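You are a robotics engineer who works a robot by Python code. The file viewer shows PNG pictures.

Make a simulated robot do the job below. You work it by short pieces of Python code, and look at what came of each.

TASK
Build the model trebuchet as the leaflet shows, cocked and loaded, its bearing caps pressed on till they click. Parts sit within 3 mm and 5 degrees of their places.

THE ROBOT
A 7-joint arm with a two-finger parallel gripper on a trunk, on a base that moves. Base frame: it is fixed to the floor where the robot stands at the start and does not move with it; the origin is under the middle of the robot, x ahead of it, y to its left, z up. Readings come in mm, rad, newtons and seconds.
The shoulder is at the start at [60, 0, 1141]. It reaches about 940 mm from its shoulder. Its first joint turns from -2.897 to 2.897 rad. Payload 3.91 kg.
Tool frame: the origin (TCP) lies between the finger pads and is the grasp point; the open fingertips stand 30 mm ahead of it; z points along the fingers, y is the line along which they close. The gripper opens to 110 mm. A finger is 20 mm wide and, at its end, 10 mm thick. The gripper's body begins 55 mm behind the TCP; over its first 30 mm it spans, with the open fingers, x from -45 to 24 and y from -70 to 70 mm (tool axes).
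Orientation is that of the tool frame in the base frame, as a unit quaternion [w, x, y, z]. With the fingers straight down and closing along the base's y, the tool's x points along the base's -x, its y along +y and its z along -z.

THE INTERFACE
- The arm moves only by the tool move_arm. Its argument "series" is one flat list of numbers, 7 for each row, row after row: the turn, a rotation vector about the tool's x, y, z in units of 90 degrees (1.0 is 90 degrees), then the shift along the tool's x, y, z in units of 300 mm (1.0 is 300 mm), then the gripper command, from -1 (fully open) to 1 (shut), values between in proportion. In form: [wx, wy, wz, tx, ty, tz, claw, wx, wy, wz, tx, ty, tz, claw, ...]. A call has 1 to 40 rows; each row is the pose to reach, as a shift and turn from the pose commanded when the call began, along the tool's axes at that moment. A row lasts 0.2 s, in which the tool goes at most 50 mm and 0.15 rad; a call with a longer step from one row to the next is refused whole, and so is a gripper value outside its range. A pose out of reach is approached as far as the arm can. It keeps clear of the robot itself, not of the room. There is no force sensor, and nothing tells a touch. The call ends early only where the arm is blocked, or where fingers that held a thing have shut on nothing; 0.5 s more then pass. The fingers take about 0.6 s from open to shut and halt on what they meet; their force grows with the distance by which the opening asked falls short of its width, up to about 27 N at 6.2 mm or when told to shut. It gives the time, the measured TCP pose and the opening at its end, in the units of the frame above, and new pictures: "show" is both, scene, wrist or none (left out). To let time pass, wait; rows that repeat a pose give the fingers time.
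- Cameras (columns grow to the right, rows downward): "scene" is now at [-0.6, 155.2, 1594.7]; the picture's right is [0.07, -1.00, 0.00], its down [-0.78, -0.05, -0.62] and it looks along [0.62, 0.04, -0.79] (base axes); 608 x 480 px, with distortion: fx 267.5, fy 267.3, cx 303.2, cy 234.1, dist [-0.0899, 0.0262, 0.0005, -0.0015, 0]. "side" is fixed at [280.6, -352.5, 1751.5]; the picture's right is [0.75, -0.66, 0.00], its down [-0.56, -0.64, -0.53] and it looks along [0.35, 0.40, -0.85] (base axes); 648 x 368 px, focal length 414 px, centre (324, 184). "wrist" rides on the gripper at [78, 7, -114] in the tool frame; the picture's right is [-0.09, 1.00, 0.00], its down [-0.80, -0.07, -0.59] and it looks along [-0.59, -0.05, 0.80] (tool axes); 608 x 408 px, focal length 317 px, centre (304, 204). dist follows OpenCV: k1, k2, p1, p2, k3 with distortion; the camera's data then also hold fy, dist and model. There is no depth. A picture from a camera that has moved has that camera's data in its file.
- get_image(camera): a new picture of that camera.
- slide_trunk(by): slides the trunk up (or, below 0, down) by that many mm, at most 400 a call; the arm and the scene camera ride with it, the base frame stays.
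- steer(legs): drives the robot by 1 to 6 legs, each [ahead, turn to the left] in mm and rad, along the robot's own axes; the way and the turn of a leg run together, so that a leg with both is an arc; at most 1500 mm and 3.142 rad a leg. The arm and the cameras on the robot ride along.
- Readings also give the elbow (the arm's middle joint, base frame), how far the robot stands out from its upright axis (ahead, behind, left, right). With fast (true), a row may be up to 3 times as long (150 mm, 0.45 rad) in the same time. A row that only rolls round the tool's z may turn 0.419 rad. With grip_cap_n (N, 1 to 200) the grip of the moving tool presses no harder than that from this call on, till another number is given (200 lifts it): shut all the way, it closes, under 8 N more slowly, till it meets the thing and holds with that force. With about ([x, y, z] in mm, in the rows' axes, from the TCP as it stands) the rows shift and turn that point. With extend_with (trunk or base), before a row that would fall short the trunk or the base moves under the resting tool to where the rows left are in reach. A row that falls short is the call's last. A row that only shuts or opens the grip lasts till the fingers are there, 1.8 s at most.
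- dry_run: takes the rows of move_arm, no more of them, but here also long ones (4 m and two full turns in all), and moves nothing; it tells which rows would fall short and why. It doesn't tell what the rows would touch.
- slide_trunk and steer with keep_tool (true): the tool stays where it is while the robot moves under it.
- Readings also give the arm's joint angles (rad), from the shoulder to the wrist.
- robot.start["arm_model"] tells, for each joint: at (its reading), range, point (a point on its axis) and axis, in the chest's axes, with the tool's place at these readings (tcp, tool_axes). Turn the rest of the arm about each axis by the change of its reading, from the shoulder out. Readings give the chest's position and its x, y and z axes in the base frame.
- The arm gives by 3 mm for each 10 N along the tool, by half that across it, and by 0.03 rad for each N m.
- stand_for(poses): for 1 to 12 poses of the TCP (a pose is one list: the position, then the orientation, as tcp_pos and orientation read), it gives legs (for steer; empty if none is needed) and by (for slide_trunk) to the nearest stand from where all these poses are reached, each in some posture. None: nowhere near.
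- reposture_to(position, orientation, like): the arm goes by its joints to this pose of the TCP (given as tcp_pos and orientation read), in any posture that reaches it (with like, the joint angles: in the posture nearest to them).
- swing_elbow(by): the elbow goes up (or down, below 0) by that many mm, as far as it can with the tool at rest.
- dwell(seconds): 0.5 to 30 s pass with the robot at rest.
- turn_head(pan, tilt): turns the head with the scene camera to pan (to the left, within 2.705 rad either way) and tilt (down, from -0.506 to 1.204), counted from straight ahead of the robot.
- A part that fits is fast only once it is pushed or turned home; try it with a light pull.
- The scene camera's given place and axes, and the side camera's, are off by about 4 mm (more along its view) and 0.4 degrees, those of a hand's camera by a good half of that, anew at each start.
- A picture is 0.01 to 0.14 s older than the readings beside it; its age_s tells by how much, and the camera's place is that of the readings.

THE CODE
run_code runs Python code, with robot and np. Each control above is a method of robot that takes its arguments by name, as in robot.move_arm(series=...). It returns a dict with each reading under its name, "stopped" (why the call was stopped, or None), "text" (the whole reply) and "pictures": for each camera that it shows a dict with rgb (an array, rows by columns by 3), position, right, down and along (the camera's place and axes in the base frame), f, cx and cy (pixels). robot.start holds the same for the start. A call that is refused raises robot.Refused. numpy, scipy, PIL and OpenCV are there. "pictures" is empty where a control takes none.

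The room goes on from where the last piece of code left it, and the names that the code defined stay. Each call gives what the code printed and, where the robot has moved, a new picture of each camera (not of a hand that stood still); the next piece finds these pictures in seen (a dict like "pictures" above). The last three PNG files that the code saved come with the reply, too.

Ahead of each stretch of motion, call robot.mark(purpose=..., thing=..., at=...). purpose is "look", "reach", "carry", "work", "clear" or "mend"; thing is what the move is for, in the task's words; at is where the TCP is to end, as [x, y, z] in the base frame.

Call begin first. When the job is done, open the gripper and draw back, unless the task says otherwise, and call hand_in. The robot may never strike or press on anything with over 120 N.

Request:
begin()

```text
The code runs in /workdir/runs/start0.
time_s: 0.0
tcp_pos: [403.5, -89.8, 1095.0]
orientation: [0.0, -0.001, 1.0, 0.001]
gripper_width: 110.2
joint angles: [0.213, 0.103, -0.045, 2.232, 0.007, 0.805, -0.262]
elbow: [134.2, -15.5, 1516.4]
trunk travel left (down, up): [-586.0, 24.0]
robot x, y, heading: [2.1, 2.0, 0.002]
stands out: [458.0, 250.0, 258.0, 258.0]
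chest position: [-1.0, 0.2, 1141.9]
chest axes: [[1.0, 0.0, 0.0], [0.0, 1.0, 0.0], [0.0, 0.0, 1.0]]
head pan, tilt: [0.068, 0.904]
at 0 s; pictures: scene, wrist, side
```

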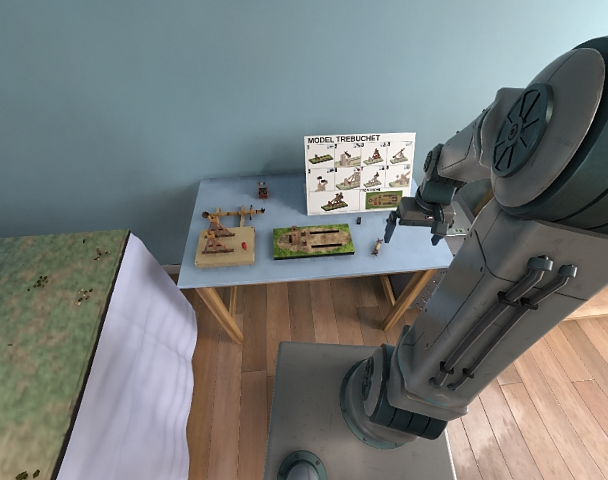

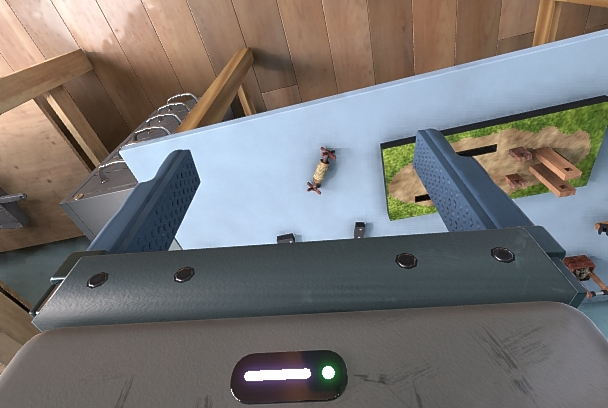

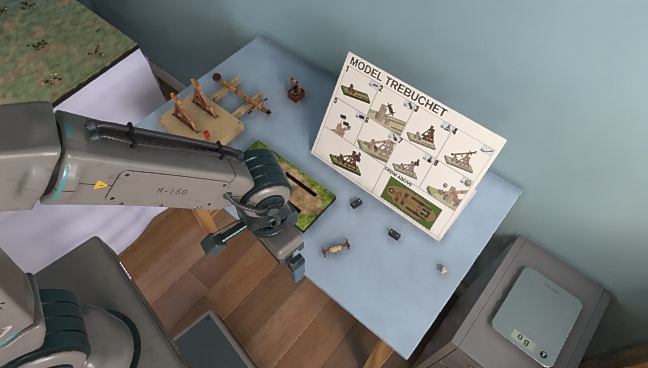

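```python
from PIL import Image
import cv2, json
print(robot.start.keys())
print(robot.start['arm_model'])
print(robot.start['text'])
P=robot.start['pictures']
for k,v in P.items():
    print(k,{a:(b if a!='rgb' else b.shape) for a,b in v.items()})
def crop(p,box,s,name):
    im=p['rgb'] if isinstance(p,dict) else p
    x0,y0,x1,y1=box
    c=cv2.resize(np.ascontiguousarray(im[y0:y1,x0:x1]).astype(np.uint8),None,fx=s,fy=s,interpolation=cv2.INTER_CUBIC)
    Image.fromarray(c).save(name)
crop(P['scene'],(295,125,425,225),8,'a.png')
crop(P['side'],(300,40,520,250),5,'b.png')
crop(P['scene'],(180,165,400,285),6,'c.png')
```

```text
dict_keys(['stopped', 'text', 'time_s', 'tcp_pos', 'orientation', 'gripper_width', 'joint angles', 'elbow', 'trunk travel left (down, up)', 'robot x, y, heading', 'stands out', 'chest position', 'chest axes', 'head pan, tilt', 'pictures', 'arm_model'])
{'at': [0.21258, 0.10332, -0.04555, 2.23297, 0.00646, 0.80512, -0.26232], 'range': [[-2.86234, 2.86234], [-1.46608, 2.05949], [-2.56563, 2.56563], [0.03491, 2.56563], [-2.86234, 2.86234], [-2.00713, 2.00713], [-3.00197, 3.00197]], 'point': [[60.0, 0.0, -159.9], [60.0, -0.1, 0.1], [71.5, -2.5, 113.5], [134.6, -17.9, 374.1], [238.0, -45.4, 323.8], [403.7, -89.9, 158.9], [403.7, -89.9, 88.9]], 'axis': [[0.0, 0.0, -1.0], [0.2109, 0.9775, 0.0001], [0.1008, -0.0218, 0.9947], [0.2549, 0.9669, -0.0046], [0.6964, -0.1869, -0.6929], [0.2593, 0.9658, 0.0], [0.0001, 0.0, -1.0]], 'slides': [False, False, False, False, False, False, False], 'tcp': [403.8, -89.9, -46.1], 'tool_axes': [[-1.0, -0.0001, -0.0001], [-0.0001, 1.0, 0.0], [0.0001, 0.0, -1.0]]}
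time_s: 0.0
tcp_pos: [403.5, -89.8, 1095.0]
orientation: [0.0, -0.001, 1.0, 0.001]
gripper_width: 110.2
joint angles: [0.213, 0.103, -0.045, 2.232, 0.007, 0.805, -0.262]
elbow: [134.2, -15.5, 1516.4]
trunk travel left (down, up): [-586.0, 24.0]
robot x, y, heading: [2.1, 2.0, 0.002]
stands out: [458.0, 250.0, 258.0, 258.0]
chest position: [-1.0, 0.2, 1141.9]
chest axes: [[1.0, 0.0, 0.0], [0.0, 1.0, 0.0], [0.0, 0.0, 1.0]]
head pan, tilt: [0.068, 0.904]
scene {'position': array([-6.0000e-01,  1.5520e+02,  1.5947e+03]), 'right': array([ 0.0675, -0.9977,  0.    ]), 'down': array([-0.7839, -0.0531, -0.6187]), 'along': array([ 0.6173,  0.0417, -0.7857]), 'f': 267.5, 'cx': 303.2, 'cy': 234.1, 'fy': 267.3, 'dist': array([-0.0899,  0.0262,  0.0005, -0.0015,  0.    ]), 'model': 'radial', 'age_s': 0.024, 'rgb': (480, 608, 3)}
wrist {'position': array([ 326.8,  -84. , 1209.2]), 'right': array([ 8.810e-02,  9.961e-01, -5.000e-04]), 'down': array([ 0.8019, -0.0707,  0.5933]), 'along': array([ 0.591 , -0.0527, -0.805 ]), 'f': 317.4, 'cx': 304.0, 'cy': 204.0, 'age_s': 0.031, 'rgb': (408, 608, 3)}
side {'position': array([ 280.6, -352.5, 1751.5]), 'right': array([ 0.7509, -0.6604,  0.    ]), 'down': array([-0.5614, -0.6384, -0.5266]), 'along': array([ 0.3478,  0.3954, -0.8501]), 'f': 413.8, 'cx': 324.0, 'cy': 184.0, 'age_s': 0.041, 'rgb': (368, 648, 3)}
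at 0 s; pictures: a.png, b.png, c.png
```

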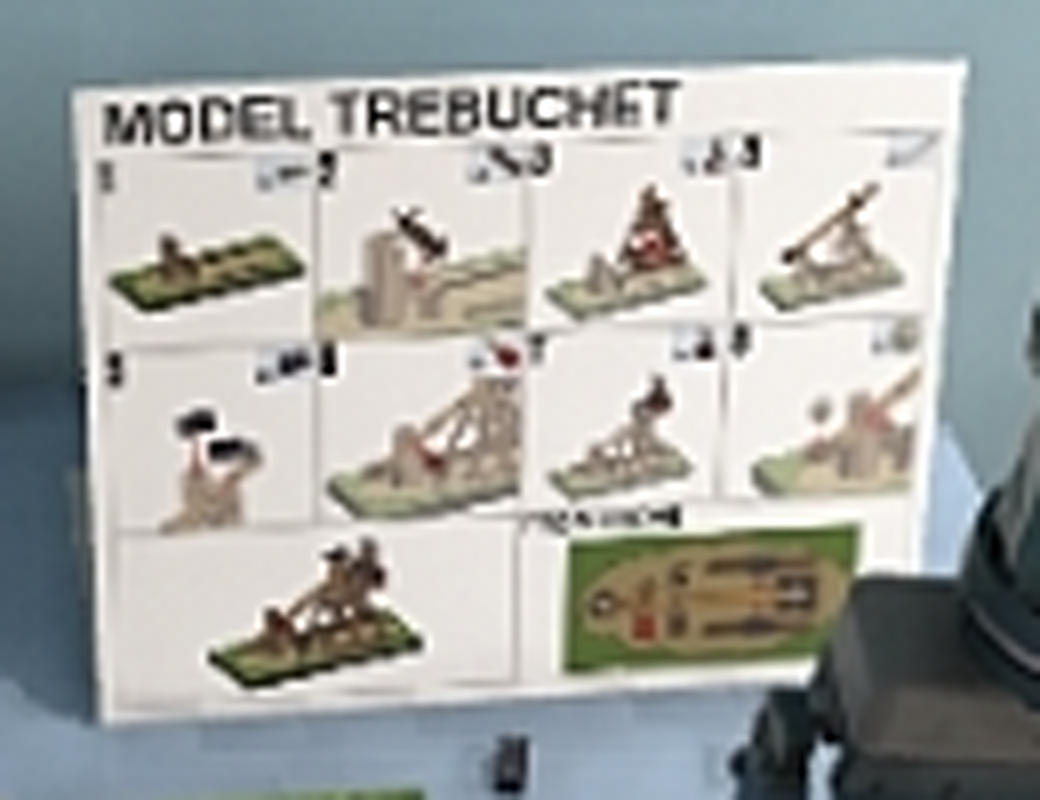

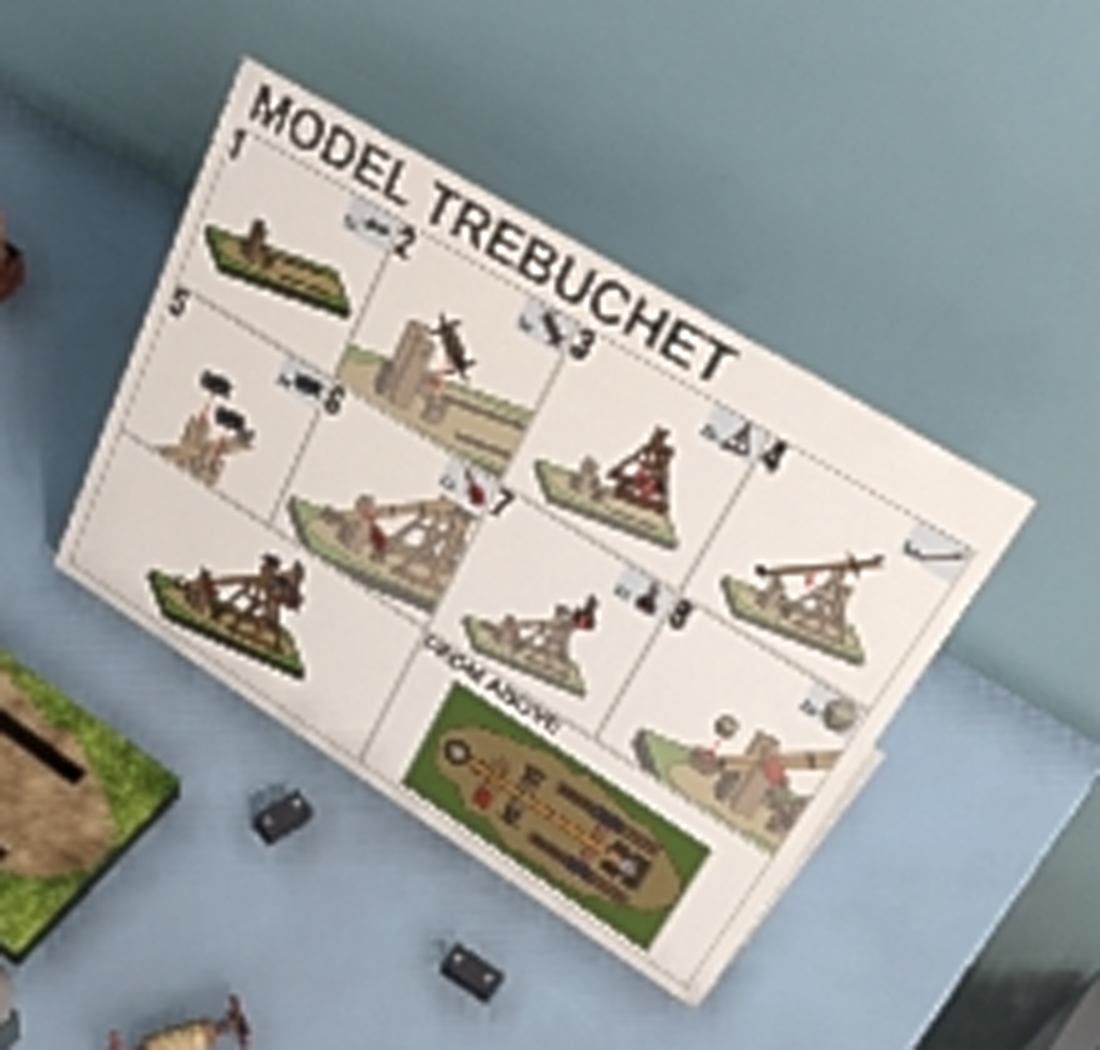

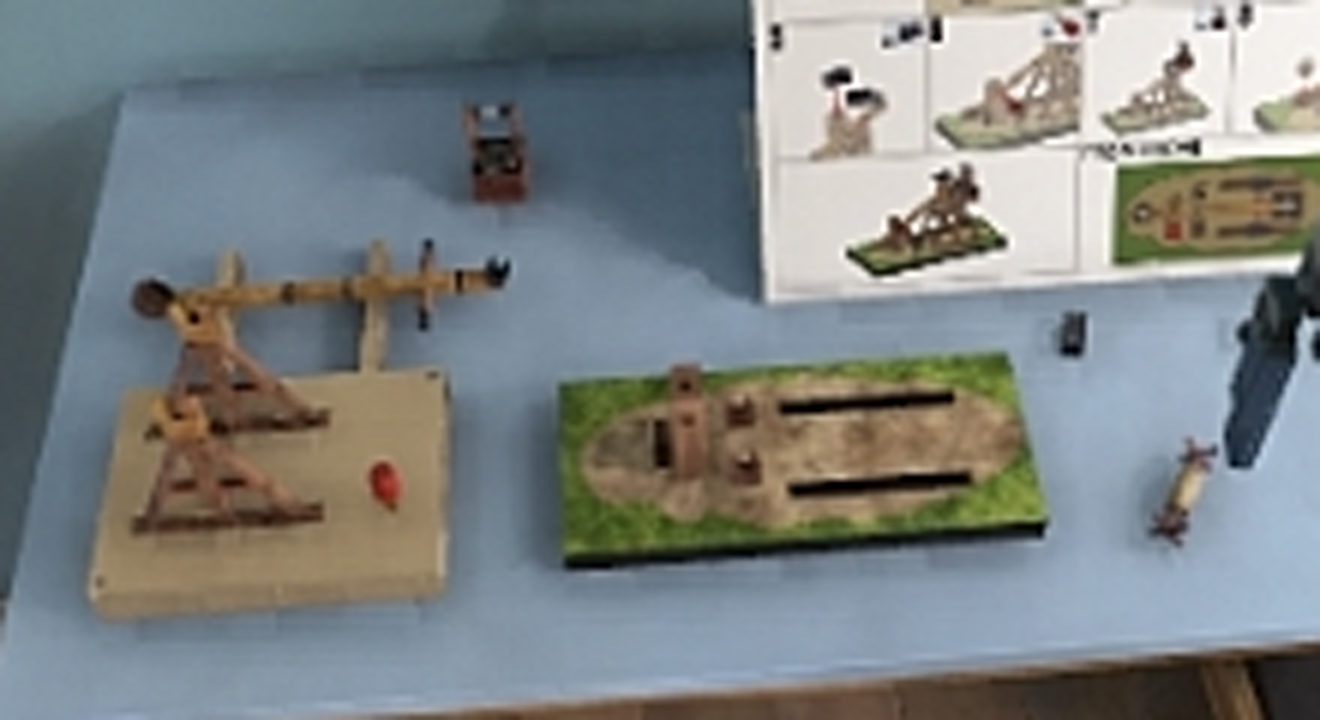

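```python
from scipy.spatial.transform import Rotation as Rot, Slerp
np.set_printoptions(precision=2,suppress=True,linewidth=150)
def camR(p): return np.array([p['right'],p['down'],p['along']],float).T
def camK(p): return np.array([[p['f'],0,p['cx']],[0,p.get('fy',p['f']),p['cy']],[0,0,1]],float)
def ray(p,uv):
    K=camK(p); d=np.array(p.get('dist',np.zeros(5)),float)
    n=cv2.undistortPointsIter(np.array([[uv]],float),K,d,None,None,(3,50,1e-9))[0,0] if hasattr(cv2,'undistortPointsIter') else cv2.undistortPoints(np.array([[uv]],float),K,d)[0,0]
    v=camR(p)@np.array([n[0],n[1],1]); return np.array(p['position'],float),v/np.linalg.norm(v)
def proj(p,X):
    X=np.atleast_2d(np.array(X,float)); c=(X-np.array(p['position']))@camR(p)
    uv,_=cv2.projectPoints(c.reshape(-1,1,3),np.zeros(3),np.zeros(3),camK(p),np.array(p.get('dist',np.zeros(5)),float))
    return uv.reshape(-1,2)
def onz(p,uv,z):
    o,v=ray(p,uv); return o+v*(z-o[2])/v[2]
def tri(obs):
    A=np.zeros((3,3));b=np.zeros(3)
    for p,uv in obs:
        o,v=ray(p,uv); M=np.eye(3)-np.outer(v,v); A+=M;b+=M@o
    X=np.linalg.solve(A,b)
    return X,[ (proj(p,X)[0]-uv).round(1).tolist() for p,uv in obs]
def crop(p,box,s,name,grid=10,pts=None,gam=1.0):
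    im=p['rgb'] if isinstance(p,dict) else p
    x0,y0,x1,y1=box
    c=cv2.resize(np.ascontiguousarray(im[y0:y1,x0:x1]).astype(np.float32),None,fx=s,fy=s,interpolation=cv2.INTER_CUBIC)
    c=(255*(np.clip(c,0,255)/255)**gam).astype(np.uint8)
    if grid:
        for x in range((x0//grid+1)*grid,x1,grid):
            X=int((x-x0+0.5)*s); cv2.line(c,(X,0),(X,8),(255,255,0),1); cv2.line(c,(X,c.shape[0]-8),(X,c.shape[0]),(255,255,0),1);cv2.putText(c,str(x),(X-12,20),0,0.38,(255,255,0),1)
            for y in range((y0//grid+1)*grid,y1,grid):
                cv2.circle(c,(X,int((y-y0+0.5)*s)),1,(255,255,0),-1)
        for y in range((y0//grid+1)*grid,y1,grid):
            Y=int((y-y0+0.5)*s); cv2.line(c,(0,Y),(8,Y),(255,255,0),1); cv2.putText(c,str(y),(10,Y+4),0,0.38,(255,255,0),1)
    if pts is not None:
        for u,v in pts:
            cv2.drawMarker(c,(int((u-x0+0.5)*s),int((v-y0+0.5)*s)),(0,255,255),cv2.MARKER_CROSS,9,1)
    Image.fromarray(c).save(name)
crop(P['side'],(150,55,320,165),7,'a.png')
crop(P['wrist'],(370,85,608,300),5,'b.png')
crop(P['side'],(240,130,460,290),5,'c.png')
for n,a,b in [('table far-left',(201,179.5),(261,36)),('leaflet TL',(304,136),(349,51)),('leaflet TR',(415.5,132),(506.5,140)),('leaflet BL',(307.3,215),(311,152)),('base far right',(347,223.3),(336,196))]:
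    print(n,tri([(P['scene'],a),(P['side'],b)]))
print(tri([(P['scene'],(358.3,220)),(P['side'],(356,203)),(P['wrist'],(360,231))]))
print(tri([(P['scene'],(377,246.5)),(P['side'],(336,248)),(P['wrist'],(321,171))]))
```

```text
table far-left (array([899.83, 680.11, 808.84]), [[0.1, 0.1], [-0.0, -0.2]])
leaflet TL (array([ 855.61,  209.61, 1070.17]), [[0.1, 0.2], [0.0, -0.4]])
leaflet TR (array([ 918.34, -202.69, 1070.  ]), [[0.4, 0.8], [0.2, -1.6]])
leaflet BL (array([706.33, 186.34, 816.17]), [[0.1, 0.2], [0.1, -0.4]])
base far right (array([661.18,  32.34, 827.41]), [[0.5, 0.9], [0.2, -1.4]])
(array([691.15, -15.89, 810.44]), [[0.7, 1.8], [1.1, 0.3], [3.7, 3.2]])
(array([564.56, -75.36, 817.37]), [[1.1, 1.6], [0.5, 0.2], [3.7, 3.4]])
at 0 s; pictures: a.png, b.png, c.png
```

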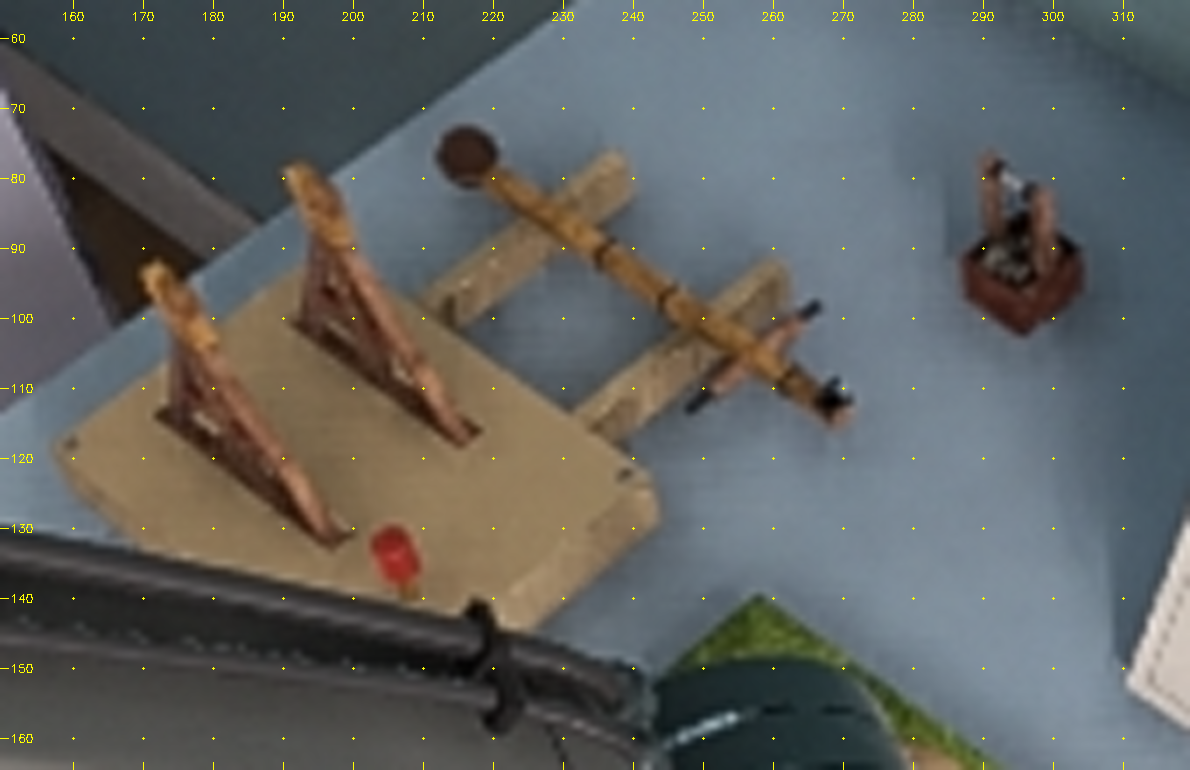

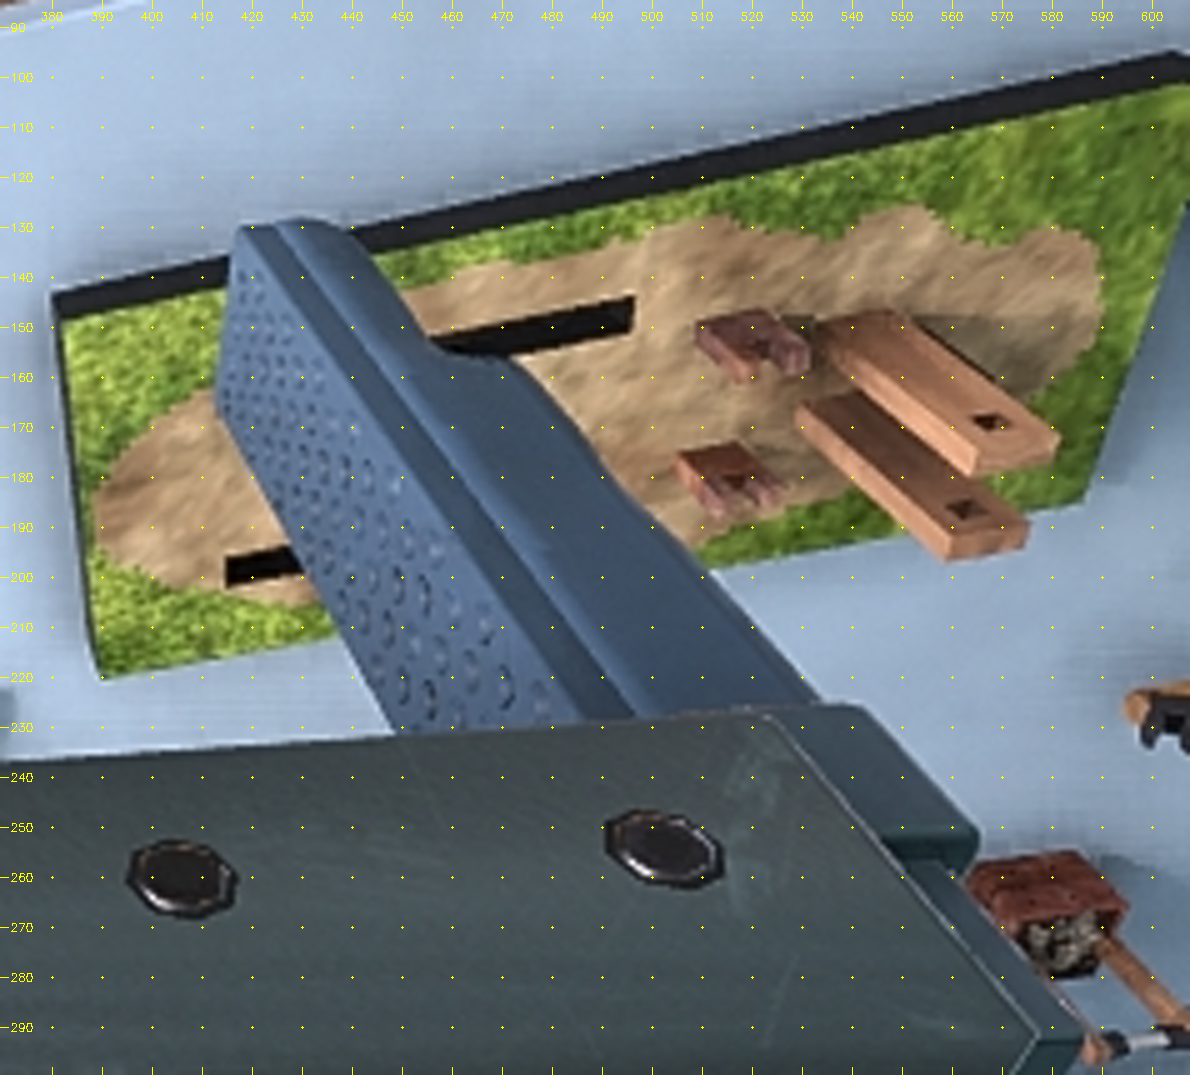

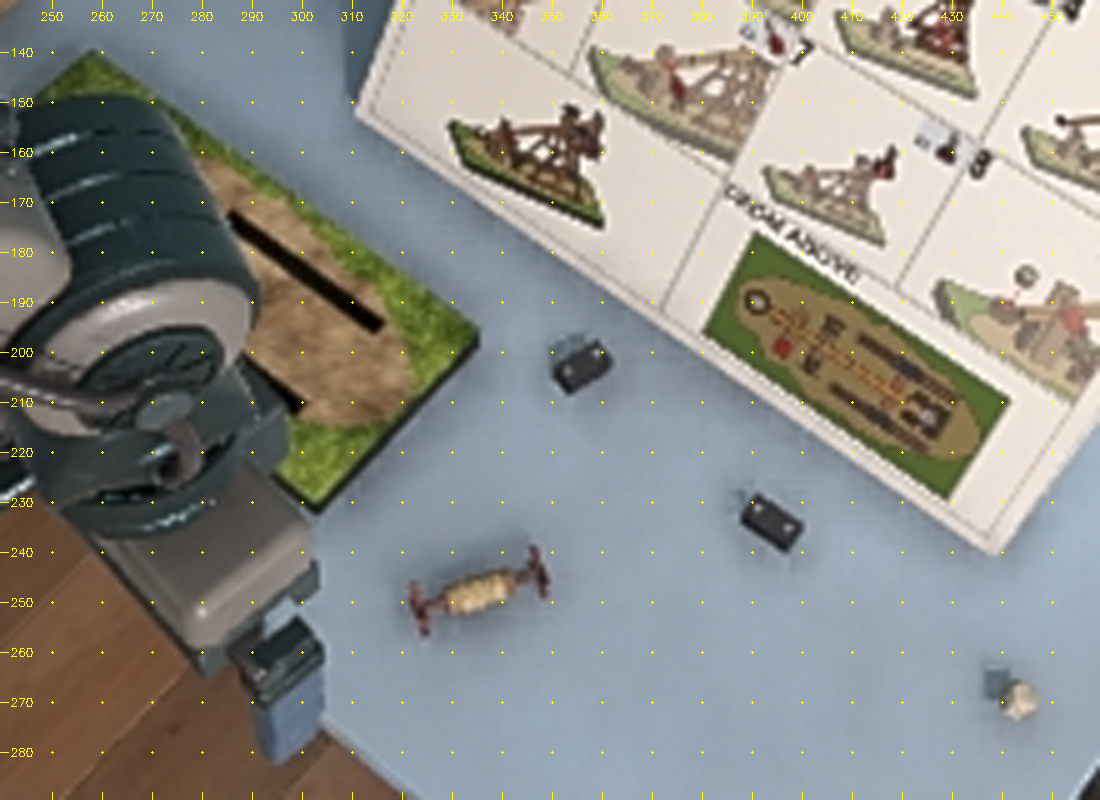

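```python
S=P['scene'];D=P['side'];W=P['wrist']
for n,uv,z in [('tab FL',(178,287),810),('tab FR',(450,266),810),('tab BL',(201,179.5),810),('leg L',(240,342),0),('leg R',(386,330),0),('base NL',(274.3,257),825),('base NR',(354.5,251),825),('base FL',(273,228),825),('base FR',(347.5,223.5),825),('robot base FL',(280,342),250),('robot base FL',(280,342),350),('robot base FL',(280,342),450),('cloth',(197,320),0),('cloth',(188,475),0)]:
    print(n,onz(S,uv,z))
for n,uv,z in [('tab FR',(407,359),810),('tab BR',(522,190),810),('stone',(443,269.5),820),('cap2',(394,234),820),('cap1',(356,203),820),('base NR',(302.5,231),825),('base FL',(258,139.5),825)]:
    print(n,onz(D,uv,z))
print('green table corner',tri([(S,(129,229.5)),(D,(137,44))]))
print('cw',tri([(S,(262,184)),(D,(294.5,80.5))]))
print('cup',tri([(S,(205.3,214.3)),(D,(216.3,76.7))]))
print('hook',tri([(S,(262.5,210)),(D,(268.5,111.5))]))
print('pin',tri([(S,(243.7,245)),(D,(206,133.5))]))
print('fr1',tri([(S,(209.5,232)),(D,(173.5,95))]))
print('fr2',tri([(S,(211.5,216.5)),(D,(194,81.5))]))
print('robot base corner',tri([(S,(280,342)),(D,(96,236))]))
```

```text
tab FL [367.15 592.4  810.  ]
tab FR [ 508.76 -326.63  810.  ]
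tab BL [899.38 680.01 810.  ]
leg L [427.2  553.21  -0.  ]
leg R [ 553.52 -306.87    0.  ]
base NL [497.47 288.3  825.  ]
base NR [541.06  11.64 825.  ]
base FL [625.47 310.45 825.  ]
base FR [666.59  31.84 825.  ]
robot base FL [375.28 294.3  250.  ]
robot base FL [347.32 283.95 350.  ]
robot base FL [319.37 273.61 450.  ]
cloth [536.12 846.24   0.  ]
cloth [-196.39  672.86    0.  ]
tab FR [ 509.65 -358.69  810.  ]
tab BR [1047.82 -275.5   810.  ]
stone [ 715.55 -281.03  820.  ]
cap2 [ 695.51 -141.94  820.  ]
cap1 [685.57 -16.87 820.  ]
base NR [530.09  11.21 825.  ]
base FL [617.36 312.35 825.  ]
green table corner (array([531.86, 803.86, 894.53]), [[-0.4, -0.7], [0.1, 0.9]])
cw (array([806.31, 376.02, 880.65]), [[-0.1, -0.3], [-0.0, 0.5]])
cup (array([657.27, 574.35, 848.4 ]), [[-0.0, -0.1], [0.0, 0.2]])
hook (array([692.76, 358.26, 847.87]), [[0.1, 0.1], [0.0, -0.1]])
pin (array([507.28, 388.68, 871.68]), [[0.1, 0.1], [0.0, -0.2]])
fr1 (array([490.17, 478.54, 957.65]), [[-0.2, -0.4], [0.0, 0.5]])
fr2 (array([559.41, 493.75, 950.36]), [[-0.1, -0.2], [0.0, 0.3]])
robot base corner (array([168.  , 217.09, 985.01]), [[0.5, 0.9], [0.4, -1.0]])
at 0 s; pictures: none, as the robot has not moved
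```

```python
from scipy.optimize import least_squares
AM=robot.start['arm_model']
Q0=np.array(AM['at']);RNG=np.array(AM['range']);PT=np.array(AM['point']);AX=np.array(AM['axis']);AX/=np.linalg.norm(AX,axis=1)[:,None]
def fk(q,allp=False):
    R=np.eye(3);t=np.zeros(3);pts=[]
    for i in range(7):
        pts.append(R@PT[i]+t)
        Ri=Rot.from_rotvec(AX[i]*(q[i]-Q0[i])).as_matrix()
        t=R@(PT[i]-Ri@PT[i])+t; R=R@Ri
    p=R@np.array(AM['tcp'])+t; Rt=R@np.array(AM['tool_axes']).T
    return (p,Rt,np.array(pts)) if allp else (p,Rt)
def Rz(a): return Rot.from_rotvec([0,0,a]).as_matrix()
def Ry(a): return Rot.from_rotvec([0,a,0]).as_matrix()
def Rx(a): return Rot.from_rotvec([a,0,0]).as_matrix()
DOWN=np.diag([-1.,1,-1])
rad=np.radians
def ik(p,R,q0,w=0.02):
    def f(q):
        a,b=fk(q); return np.r_[(a-p)/100,Rot.from_matrix(b@R.T).as_rotvec(),w*(q[2]),1e-3*(q-q0)]
    r=least_squares(f,np.clip(q0,RNG[:,0]+1e-3,RNG[:,1]-1e-3),bounds=(RNG[:,0],RNG[:,1]))
    return r.x,np.linalg.norm(r.fun[:3])*100,np.linalg.norm(r.fun[3:6])
# orientation in table axes: yaw about z, then tilt (fingers away from the camera's side for tilt>0)
def ori(yaw=0,tilt=0,roll=0): return Rz(rad(yaw))@Ry(-rad(tilt))@DOWN@Rz(rad(roll))
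keys={'wind':((546,-160,842),ori(-25)),'brk':((596,115,865),ori(0)),'fr1':((557,399,930),ori(90)),'fr2':((627,403,930),ori(90)),'slot':((570,35,930),ori(90)),'slothi':((570,35,1030),ori(90)),
'arm':((738,310,865),ori(90)),'cap1':((675,-120,842),ori(0)),'cap2':((666,-245,842),ori(-90)),'stone':((665,-386,842),ori(-45)),'cw':((853,250,880),ori(0)),'cwhi':((853,250,1000),ori(0)),
'pinins45':((530,150,890),ori(0,45)),'pinins30':((530,150,900),ori(0,30)),'pinpick':((560,307,880),ori(45,45,180)),'look':((600,-130,1080),ori(0,40))}
for su,sv,sz in [(120,40,1141),(120,40,1041),(120,0,1000),(140,0,960)]:
    print('stand',su,sv,sz)
    for k,(p,R) in keys.items():
        q,e,er=ik(np.array(p)-[su,sv,sz],R,Q0)
        print('  ',k,q,round(e,1),round(er,3))
```

```text
stand 120 40 1141
   wind [ 0.5   0.8  -0.    2.11  0.01  0.23 -0.07] 0.0 0.0
   brk [-0.18  0.75 -0.    2.1   0.    0.29  0.18] 0.0 0.0
   fr1 [-0.76  0.74  0.    1.77 -0.    0.63 -0.81] 0.0 0.0
   fr2 [-0.68  0.85  0.    1.55 -0.    0.75 -0.89] 0.0 0.0
   slot [ 0.02  0.54  0.    2.23 -0.01  0.37 -1.58] 0.0 0.0
   slothi [ 0.01  0.3   0.    2.19 -0.    0.64 -1.58] 0.0 0.0
   arm [-0.45  1.06  0.    1.32 -0.    0.77 -1.12] 0.0 0.0
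   cap1 [ 0.31  0.92 -0.    1.74  0.    0.48 -0.31] 0.0 0.0
   cap2 [ 0.53  0.99 -0.    1.57  0.01  0.59  1.04] 0.0 0.0
   stone [ 0.72  1.16 -0.    1.16  0.    0.82  0.06] 0.0 0.0
   cw [-0.3   1.29 -0.    0.75  0.    1.1   0.3 ] 0.0 0.0
   cwhi [-0.3   1.13 -0.    0.74  0.    1.28  0.3 ] 0.0 0.0
   pinins45 [-0.52  0.76  0.03  2.57  0.62 -0.88  0.01] 9.4 0.131
   pinins30 [-0.41  0.61  0.01  2.57  0.41 -0.55  0.01] 0.9 0.014
   pinpick [-0.63  0.81 -0.1   2.38  2.86  0.85  0.08] 0.0 0.0
   look [ 0.53  0.19 -0.    2.36  1.68  0.33 -2.11] 0.0 0.0
stand 120 40 1041
   wind [ 0.5   0.55 -0.    2.14  0.    0.45 -0.06] 0.0 0.0
   brk [-0.18  0.5  -0.    2.12  0.    0.52  0.18] 0.0 0.0
   fr1 [-0.76  0.57  0.    1.74 -0.    0.84 -0.81] 0.0 0.0
   fr2 [-0.68  0.69  0.    1.51 -0.    0.94 -0.89] 0.0 0.0
   slot [ 0.01  0.3   0.    2.19 -0.    0.64 -1.58] 0.0 0.0
   slothi [ 0.01  0.13  0.    2.08 -0.    0.93 -1.58] 0.0 0.0
   arm [-0.45  0.89  0.    1.33 -0.    0.92 -1.12] 0.0 0.0
   cap1 [ 0.31  0.72 -0.    1.77  0.    0.65 -0.31] 0.0 0.0
   cap2 [ 0.53  0.8  -0.    1.6   0.    0.74  1.04] 0.0 0.0
   stone [ 0.72  0.99 -0.    1.2   0.    0.95  0.06] 0.0 0.0
   cw [-0.3   1.15 -0.    0.76  0.    1.24  0.3 ] 0.0 0.0
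   cwhi [-0.3   1.08 -0.    0.54 -0.    1.52  0.3 ] 0.0 0.0
   pinins45 [-0.51  0.34  0.03  2.57  1.07 -0.49 -0.54] 11.2 0.213
   pinins30 [-0.41  0.25  0.01  2.57 -2.1   0.24  2.49] 1.7 0.033
   pinpick [-0.54  0.49 -0.    2.44  2.82  0.58  0.1 ] 0.0 0.0
   look [ 0.53 -0.01 -0.    2.24  0.89  0.44 -1.26] 0.0 0.0
stand 120 0 1000
   wind [ 0.41  0.42 -0.    2.19  0.    0.53  0.02] 0.0 0.0
   brk [-0.27  0.43  0.    2.07 -0.    0.64  0.27] 0.0 0.0
   fr1 [-0.81  0.57  0.    1.59 -0.    0.98 -0.76] 0.0 0.0
   fr2 [-0.73  0.7   0.    1.35 -0.    1.08 -0.84] 0.0 0.0
   slot [-0.09  0.23  0.    2.15 -0.    0.76 -1.48] 0.0 0.0
   slothi [-0.09  0.08  0.    2.01 -0.    1.05 -1.48] 0.0 0.0
   arm [-0.51  0.88  0.    1.22 -0.    1.04 -1.06] 0.0 0.0
   cap1 [ 0.24  0.62 -0.    1.81  0.    0.71 -0.24] 0.0 0.0
   cap2 [ 0.46  0.69 -0.    1.67  0.    0.78  1.1 ] 0.0 0.0
   stone [ 0.67  0.86 -0.    1.33  0.    0.95  0.11] 0.0 0.0
   cw [-0.36  1.19 -0.    0.55  0.    1.4   0.36] 0.0 0.0
   cwhi [-0.36  1.19  0.    0.21 -0.    1.69  0.36] 2.6 0.051
   pinins45 [-0.63  0.23  0.02  2.57 -1.96  0.51  2.55] 5.4 0.104
   pinins30 [-0.54  0.15  0.    2.51 -1.49  0.26  1.97] 0.0 0.0
   pinpick [-0.37  0.41  0.29  2.37 -0.05 -0.4   3.  ] 0.0 0.0
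   look [ 0.42 -0.11 -0.    2.21  0.63  0.47 -0.91] 0.0 0.0
stand 140 0 960
   wind [ 0.43  0.3  -0.    2.23  0.    0.61  0.  ] 0.0 0.0
   brk [-0.28  0.32  0.    2.11 -0.    0.72  0.28] 0.0 0.0
   fr1 [-0.84  0.49  0.    1.6  -0.    1.05 -0.73] 0.0 0.0
   fr2 [-0.76  0.63  0.    1.37 -0.    1.14 -0.81] 0.0 0.0
   slot [-0.09  0.11  0.    2.16 -0.    0.86 -1.48] 0.0 0.0
   slothi [-0.09 -0.01  0.    1.99 -0.    1.16 -1.48] 0.0 0.0
   arm [-0.52  0.78  0.    1.28 -0.    1.08 -1.05] 0.0 0.0
   cap1 [ 0.25  0.51 -0.    1.86  0.    0.77 -0.25] 0.0 0.0
   cap2 [ 0.48  0.59 -0.    1.72  0.    0.83  1.09] 0.0 0.0
   stone [ 0.69  0.77 -0.    1.38  0.    0.99  0.09] 0.0 0.0
   cw [-0.37  1.05 -0.    0.72 -0.    1.37  0.37] 0.0 0.0
   cwhi [-0.37  1.13  0.    0.21 -0.    1.77  0.37] 1.5 0.028
   pinins45 [-0.67  0.06  0.02  2.57 -1.58  0.49  2.17] 6.3 0.127
   pinins30 [-0.58  0.    0.    2.52 -1.03  0.33  1.53] 0.0 0.0
   pinpick [-0.69  0.26 -0.02  2.4   2.86  0.31  0.19] 0.0 0.0
   look [ 0.45 -0.2  -0.    2.18  0.53  0.59 -0.81] 0.0 0.0
at 0 s; pictures: none, as the robot has not moved
```

```python
robot.mark(purpose='reach',thing='the trebuchet kit on the table',at=[545,50,1095])
r=robot.steer(legs=[[135,0.3]])
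print(r['text'])
```

```text
time_s: 1.6
tcp_pos: [546.9, 50.7, 1095.0]
orientation: [0.001, -0.146, 0.989, 0.0]
gripper_width: 110.2
joint angles: [0.213, 0.103, -0.045, 2.232, 0.007, 0.806, -0.262]
elbow: [267.3, 42.2, 1515.3]
trunk travel left (down, up): [-586.0, 24.0]
robot x, y, heading: [132.0, 17.5, 0.29]
stands out: [459.0, 250.0, 258.0, 258.0]
chest position: [134.5, 20.6, 1140.5]
chest axes: [[0.9573, 0.2891, -0.0004], [-0.2891, 0.9573, -0.0001], [0.0003, 0.0002, 1.0]]
head pan, tilt: [0.068, 0.904]
at 2 s; pictures: scene, wrist, side
```

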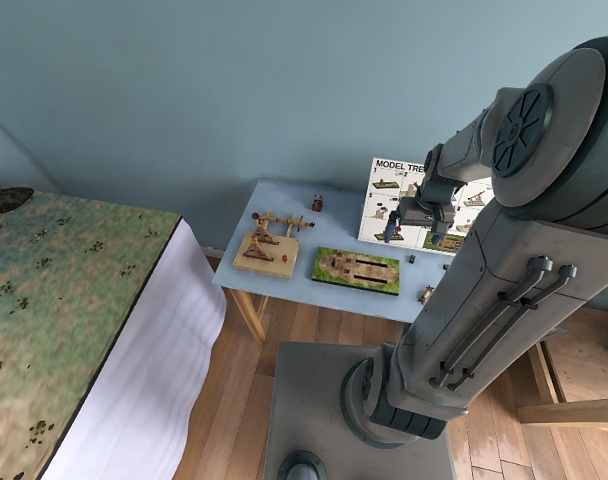

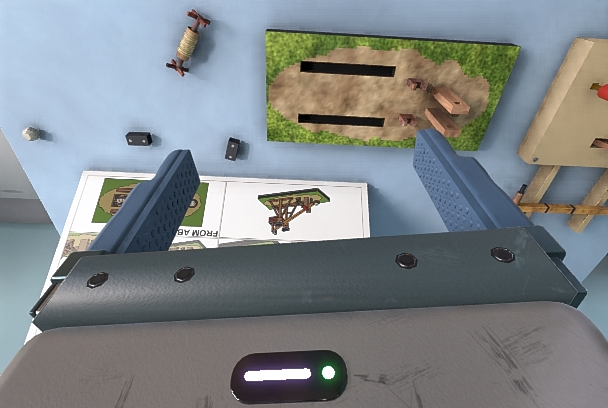

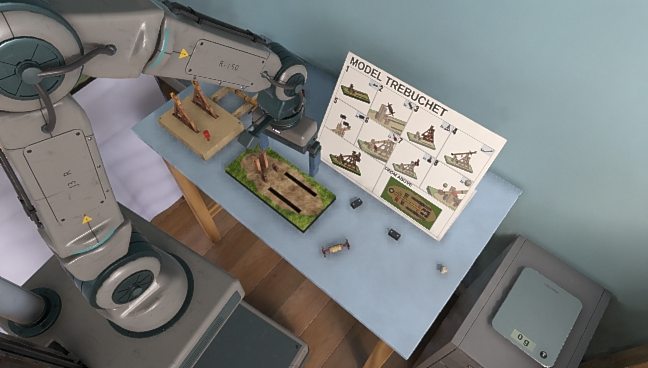

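```python
def q2R(q): return Rot.from_quat([q[1],q[2],q[3],q[0]]).as_matrix()
def R2q(R):
    q=Rot.from_matrix(R).as_quat(); return [q[3],q[0],q[1],q[2]]
PICS={'s0':P['scene'],'d0':P['side'],'w0':P['wrist']}; READ={0:robot.start}
def keep(i):
    for k,n in (('s','scene'),('d','side'),('w','wrist')):
        if n in seen: PICS[f'{k}{i}']=seen[n]
    READ[i]=r
keep(1)
for i in (0,1):
    w=PICS[f'w{i}'];R=q2R(READ[i]['orientation'])
    print(READ[i]['orientation'],R.T@(w['position']-np.array(READ[i]['tcp_pos'])), np.array2string(R.T@camR(w),precision=4))
crop(PICS['w1'],(255,20,535,165),5,'a.png')
crop(PICS['w1'],(110,0,260,170),6,'b.png')
crop(PICS['d1'],(215,130,345,240),8,'c.png')
```

```text
[0.0, -0.001, 1.0, 0.001] [  76.69    6.18 -114.19] [[-0.0901 -0.8018 -0.5909]
 [ 0.9959 -0.0711 -0.0555]
 [ 0.0025 -0.5934  0.8049]]
[0.001, -0.146, 0.989, 0.0] [  77.86    5.99 -115.36] [[-0.0881 -0.8024 -0.5902]
 [ 0.996  -0.0713 -0.0518]
 [-0.0006 -0.5925  0.8056]]
at 2 s; pictures: a.png, b.png, c.png
```

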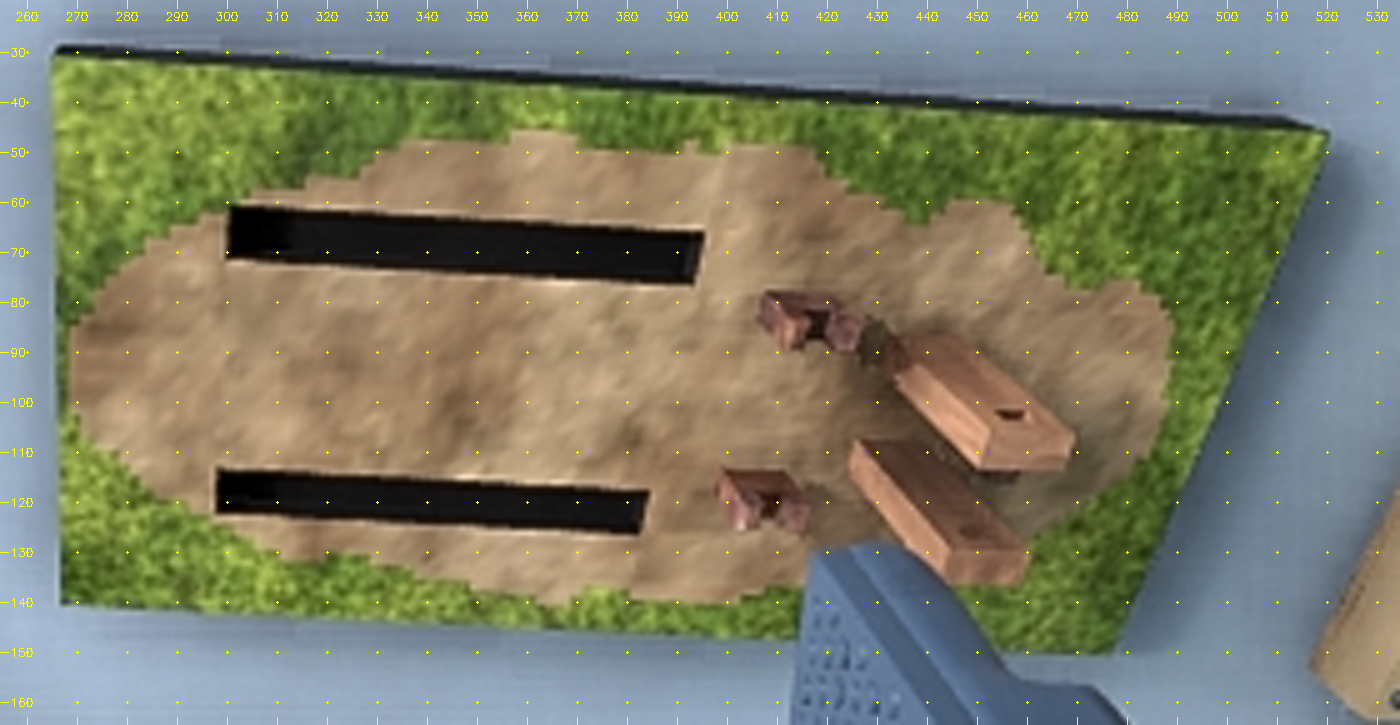

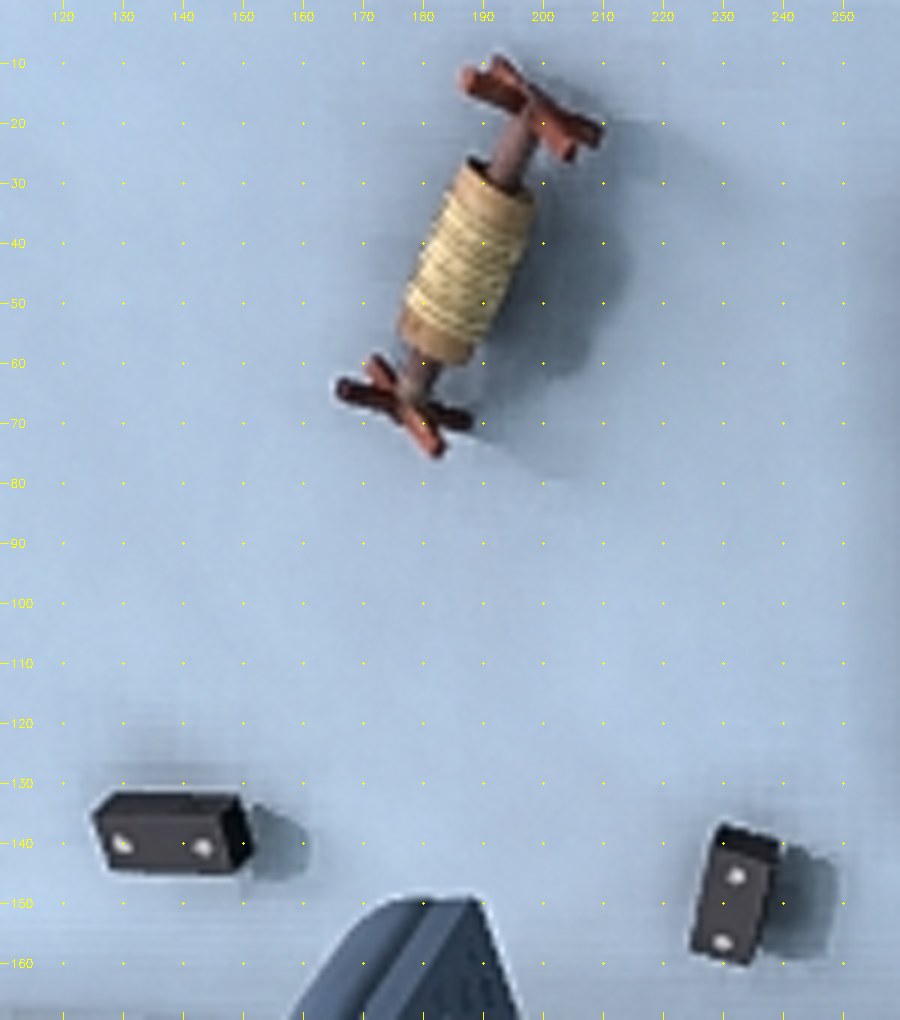

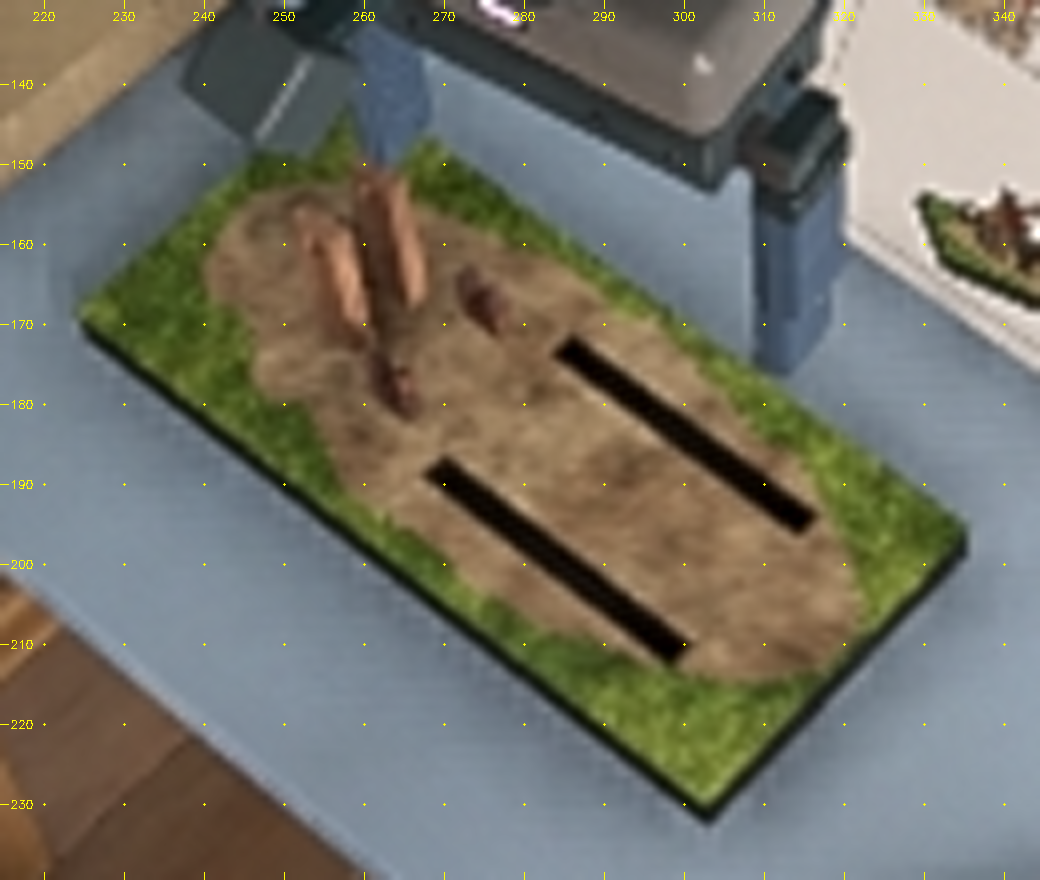

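```python
TH=0.152
RT=Rz(TH)
def T(p): return np.array(p,float)@RT      # base -> table axes
def B(p): return np.array(p,float)@RT.T    # table -> base axes
def triT(**kw):
    X,e=tri([(PICS[k],v) for k,v in kw.items()]); return T(X),e
def onT(k,uv,z): return T(onz(PICS[k],uv,z))
F={
'NR':dict(w0=(382,148.7),w1=(265,30.7),d1=(303,230)),
'FR':dict(w0=(390,220.5),w1=(266.7,140.2),d1=(335.5,195.3)),
'FL':dict(w0=(586,185),w1=(478,150.7),d0=(258,139.3)),
'NL':dict(w1=(520.5,46),d1=(224,168.5)),
'slotN_NL':dict(w0=(496.5,143.5),w1=(395.7,66),d1=(267.3,189)),
'slotN_FL':dict(w0=(496,151),w1=(393.5,76.7),d1=(270.2,186.3)),
'slotF_NR':dict(w0=(414.5,196),w1=(298,113),d1=(315,196.3)),
'slotF_FR':dict(w0=(415,202),w1=(297.7,122),d1=(317,193.7)),
'post1a':dict(w0=(564.7,179.7),w1=(450,113.5)),
'hole':dict(w0=(567.3,168.8),w1=(456.7,102.3)),
}
for k,v in F.items():
    print(k,triT(**v), onT('w1',v['w1'],825))
    if 'w0' in v: print('     ',triT(w0=v['w0'],w1=v['w1']))
crop(PICS['w0'],(265,135,385,250),8,'a.png')
crop(PICS['w1'],(60,160,380,260),4,'b.png')
```

```text
NR (array([523.15, -74.98, 830.75]), [[2.8, 3.0], [1.0, -1.2], [0.5, 2.1]]) [525.11 -76.63 825.  ]
      (array([525.85, -76.81, 817.12]), [[-0.4, 0.4], [0.5, -0.4]])
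FR (array([649.81, -74.66, 830.33]), [[2.4, 2.6], [1.3, -0.2], [0.6, 2.3]]) [652.73 -76.95 825.  ]
      (array([655.52, -76.84, 817.77]), [[-0.5, 0.5], [0.6, -0.4]])
FL (array([664.34, 221.01, 807.06]), [[2.3, -0.5], [1.7, 1.9], [1.1, 1.6]]) [653.08 206.06 825.  ]
      (array([658.67, 212.77, 813.6 ]), [[0.4, -0.1], [-0.5, 0.1]])
NL (array([522.52, 199.12, 842.28]), [[5.0, 0.1], [1.4, 1.1]]) [525.2  204.58 825.  ]
slotN_NL (array([553.57,  74.58, 824.39]), [[3.1, 1.9], [2.2, 0.5], [1.0, 2.4]]) [553.02  71.71 825.  ]
      (array([554.79,  74.3 , 816.42]), [[-0.2, 0.1], [0.1, -0.1]])
slotN_FL (array([565.11,  74.98, 823.91]), [[2.7, 1.7], [2.4, 0.2], [1.1, 2.2]]) [564.76  71.78 825.  ]
      (array([566.67,  74.69, 816.27]), [[-0.4, 0.2], [0.4, -0.2]])
slotF_NR (array([613.72, -35.44, 827.54]), [[2.5, 2.7], [1.5, 0.7], [0.4, 2.7]]) [613.94 -37.42 825.  ]
      (array([616.48, -36.8 , 817.06]), [[-0.4, 0.3], [0.5, -0.3]])
slotF_FR (array([623.38, -35.31, 829.51]), [[2.6, 2.6], [1.6, -0.3], [0.8, 2.4]]) [625.64 -37.31 825.  ]
      (array([628.43, -36.54, 816.77]), [[-0.5, 0.4], [0.6, -0.4]])
post1a (array([584.32, 124.6 , 881.97]), [[-0.9, 0.3], [0.8, -0.3]]) [604.58 151.8  825.  ]
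      (array([584.32, 124.6 , 881.97]), [[-0.9, 0.3], [0.8, -0.3]])
hole (array([575.12, 131.38, 873.41]), [[-0.3, 0.1], [0.2, -0.1]]) [590.34 155.4  825.  ]
      (array([575.12, 131.38, 873.41]), [[-0.3, 0.1], [0.2, -0.1]])
at 2 s; pictures: a.png, b.png
```

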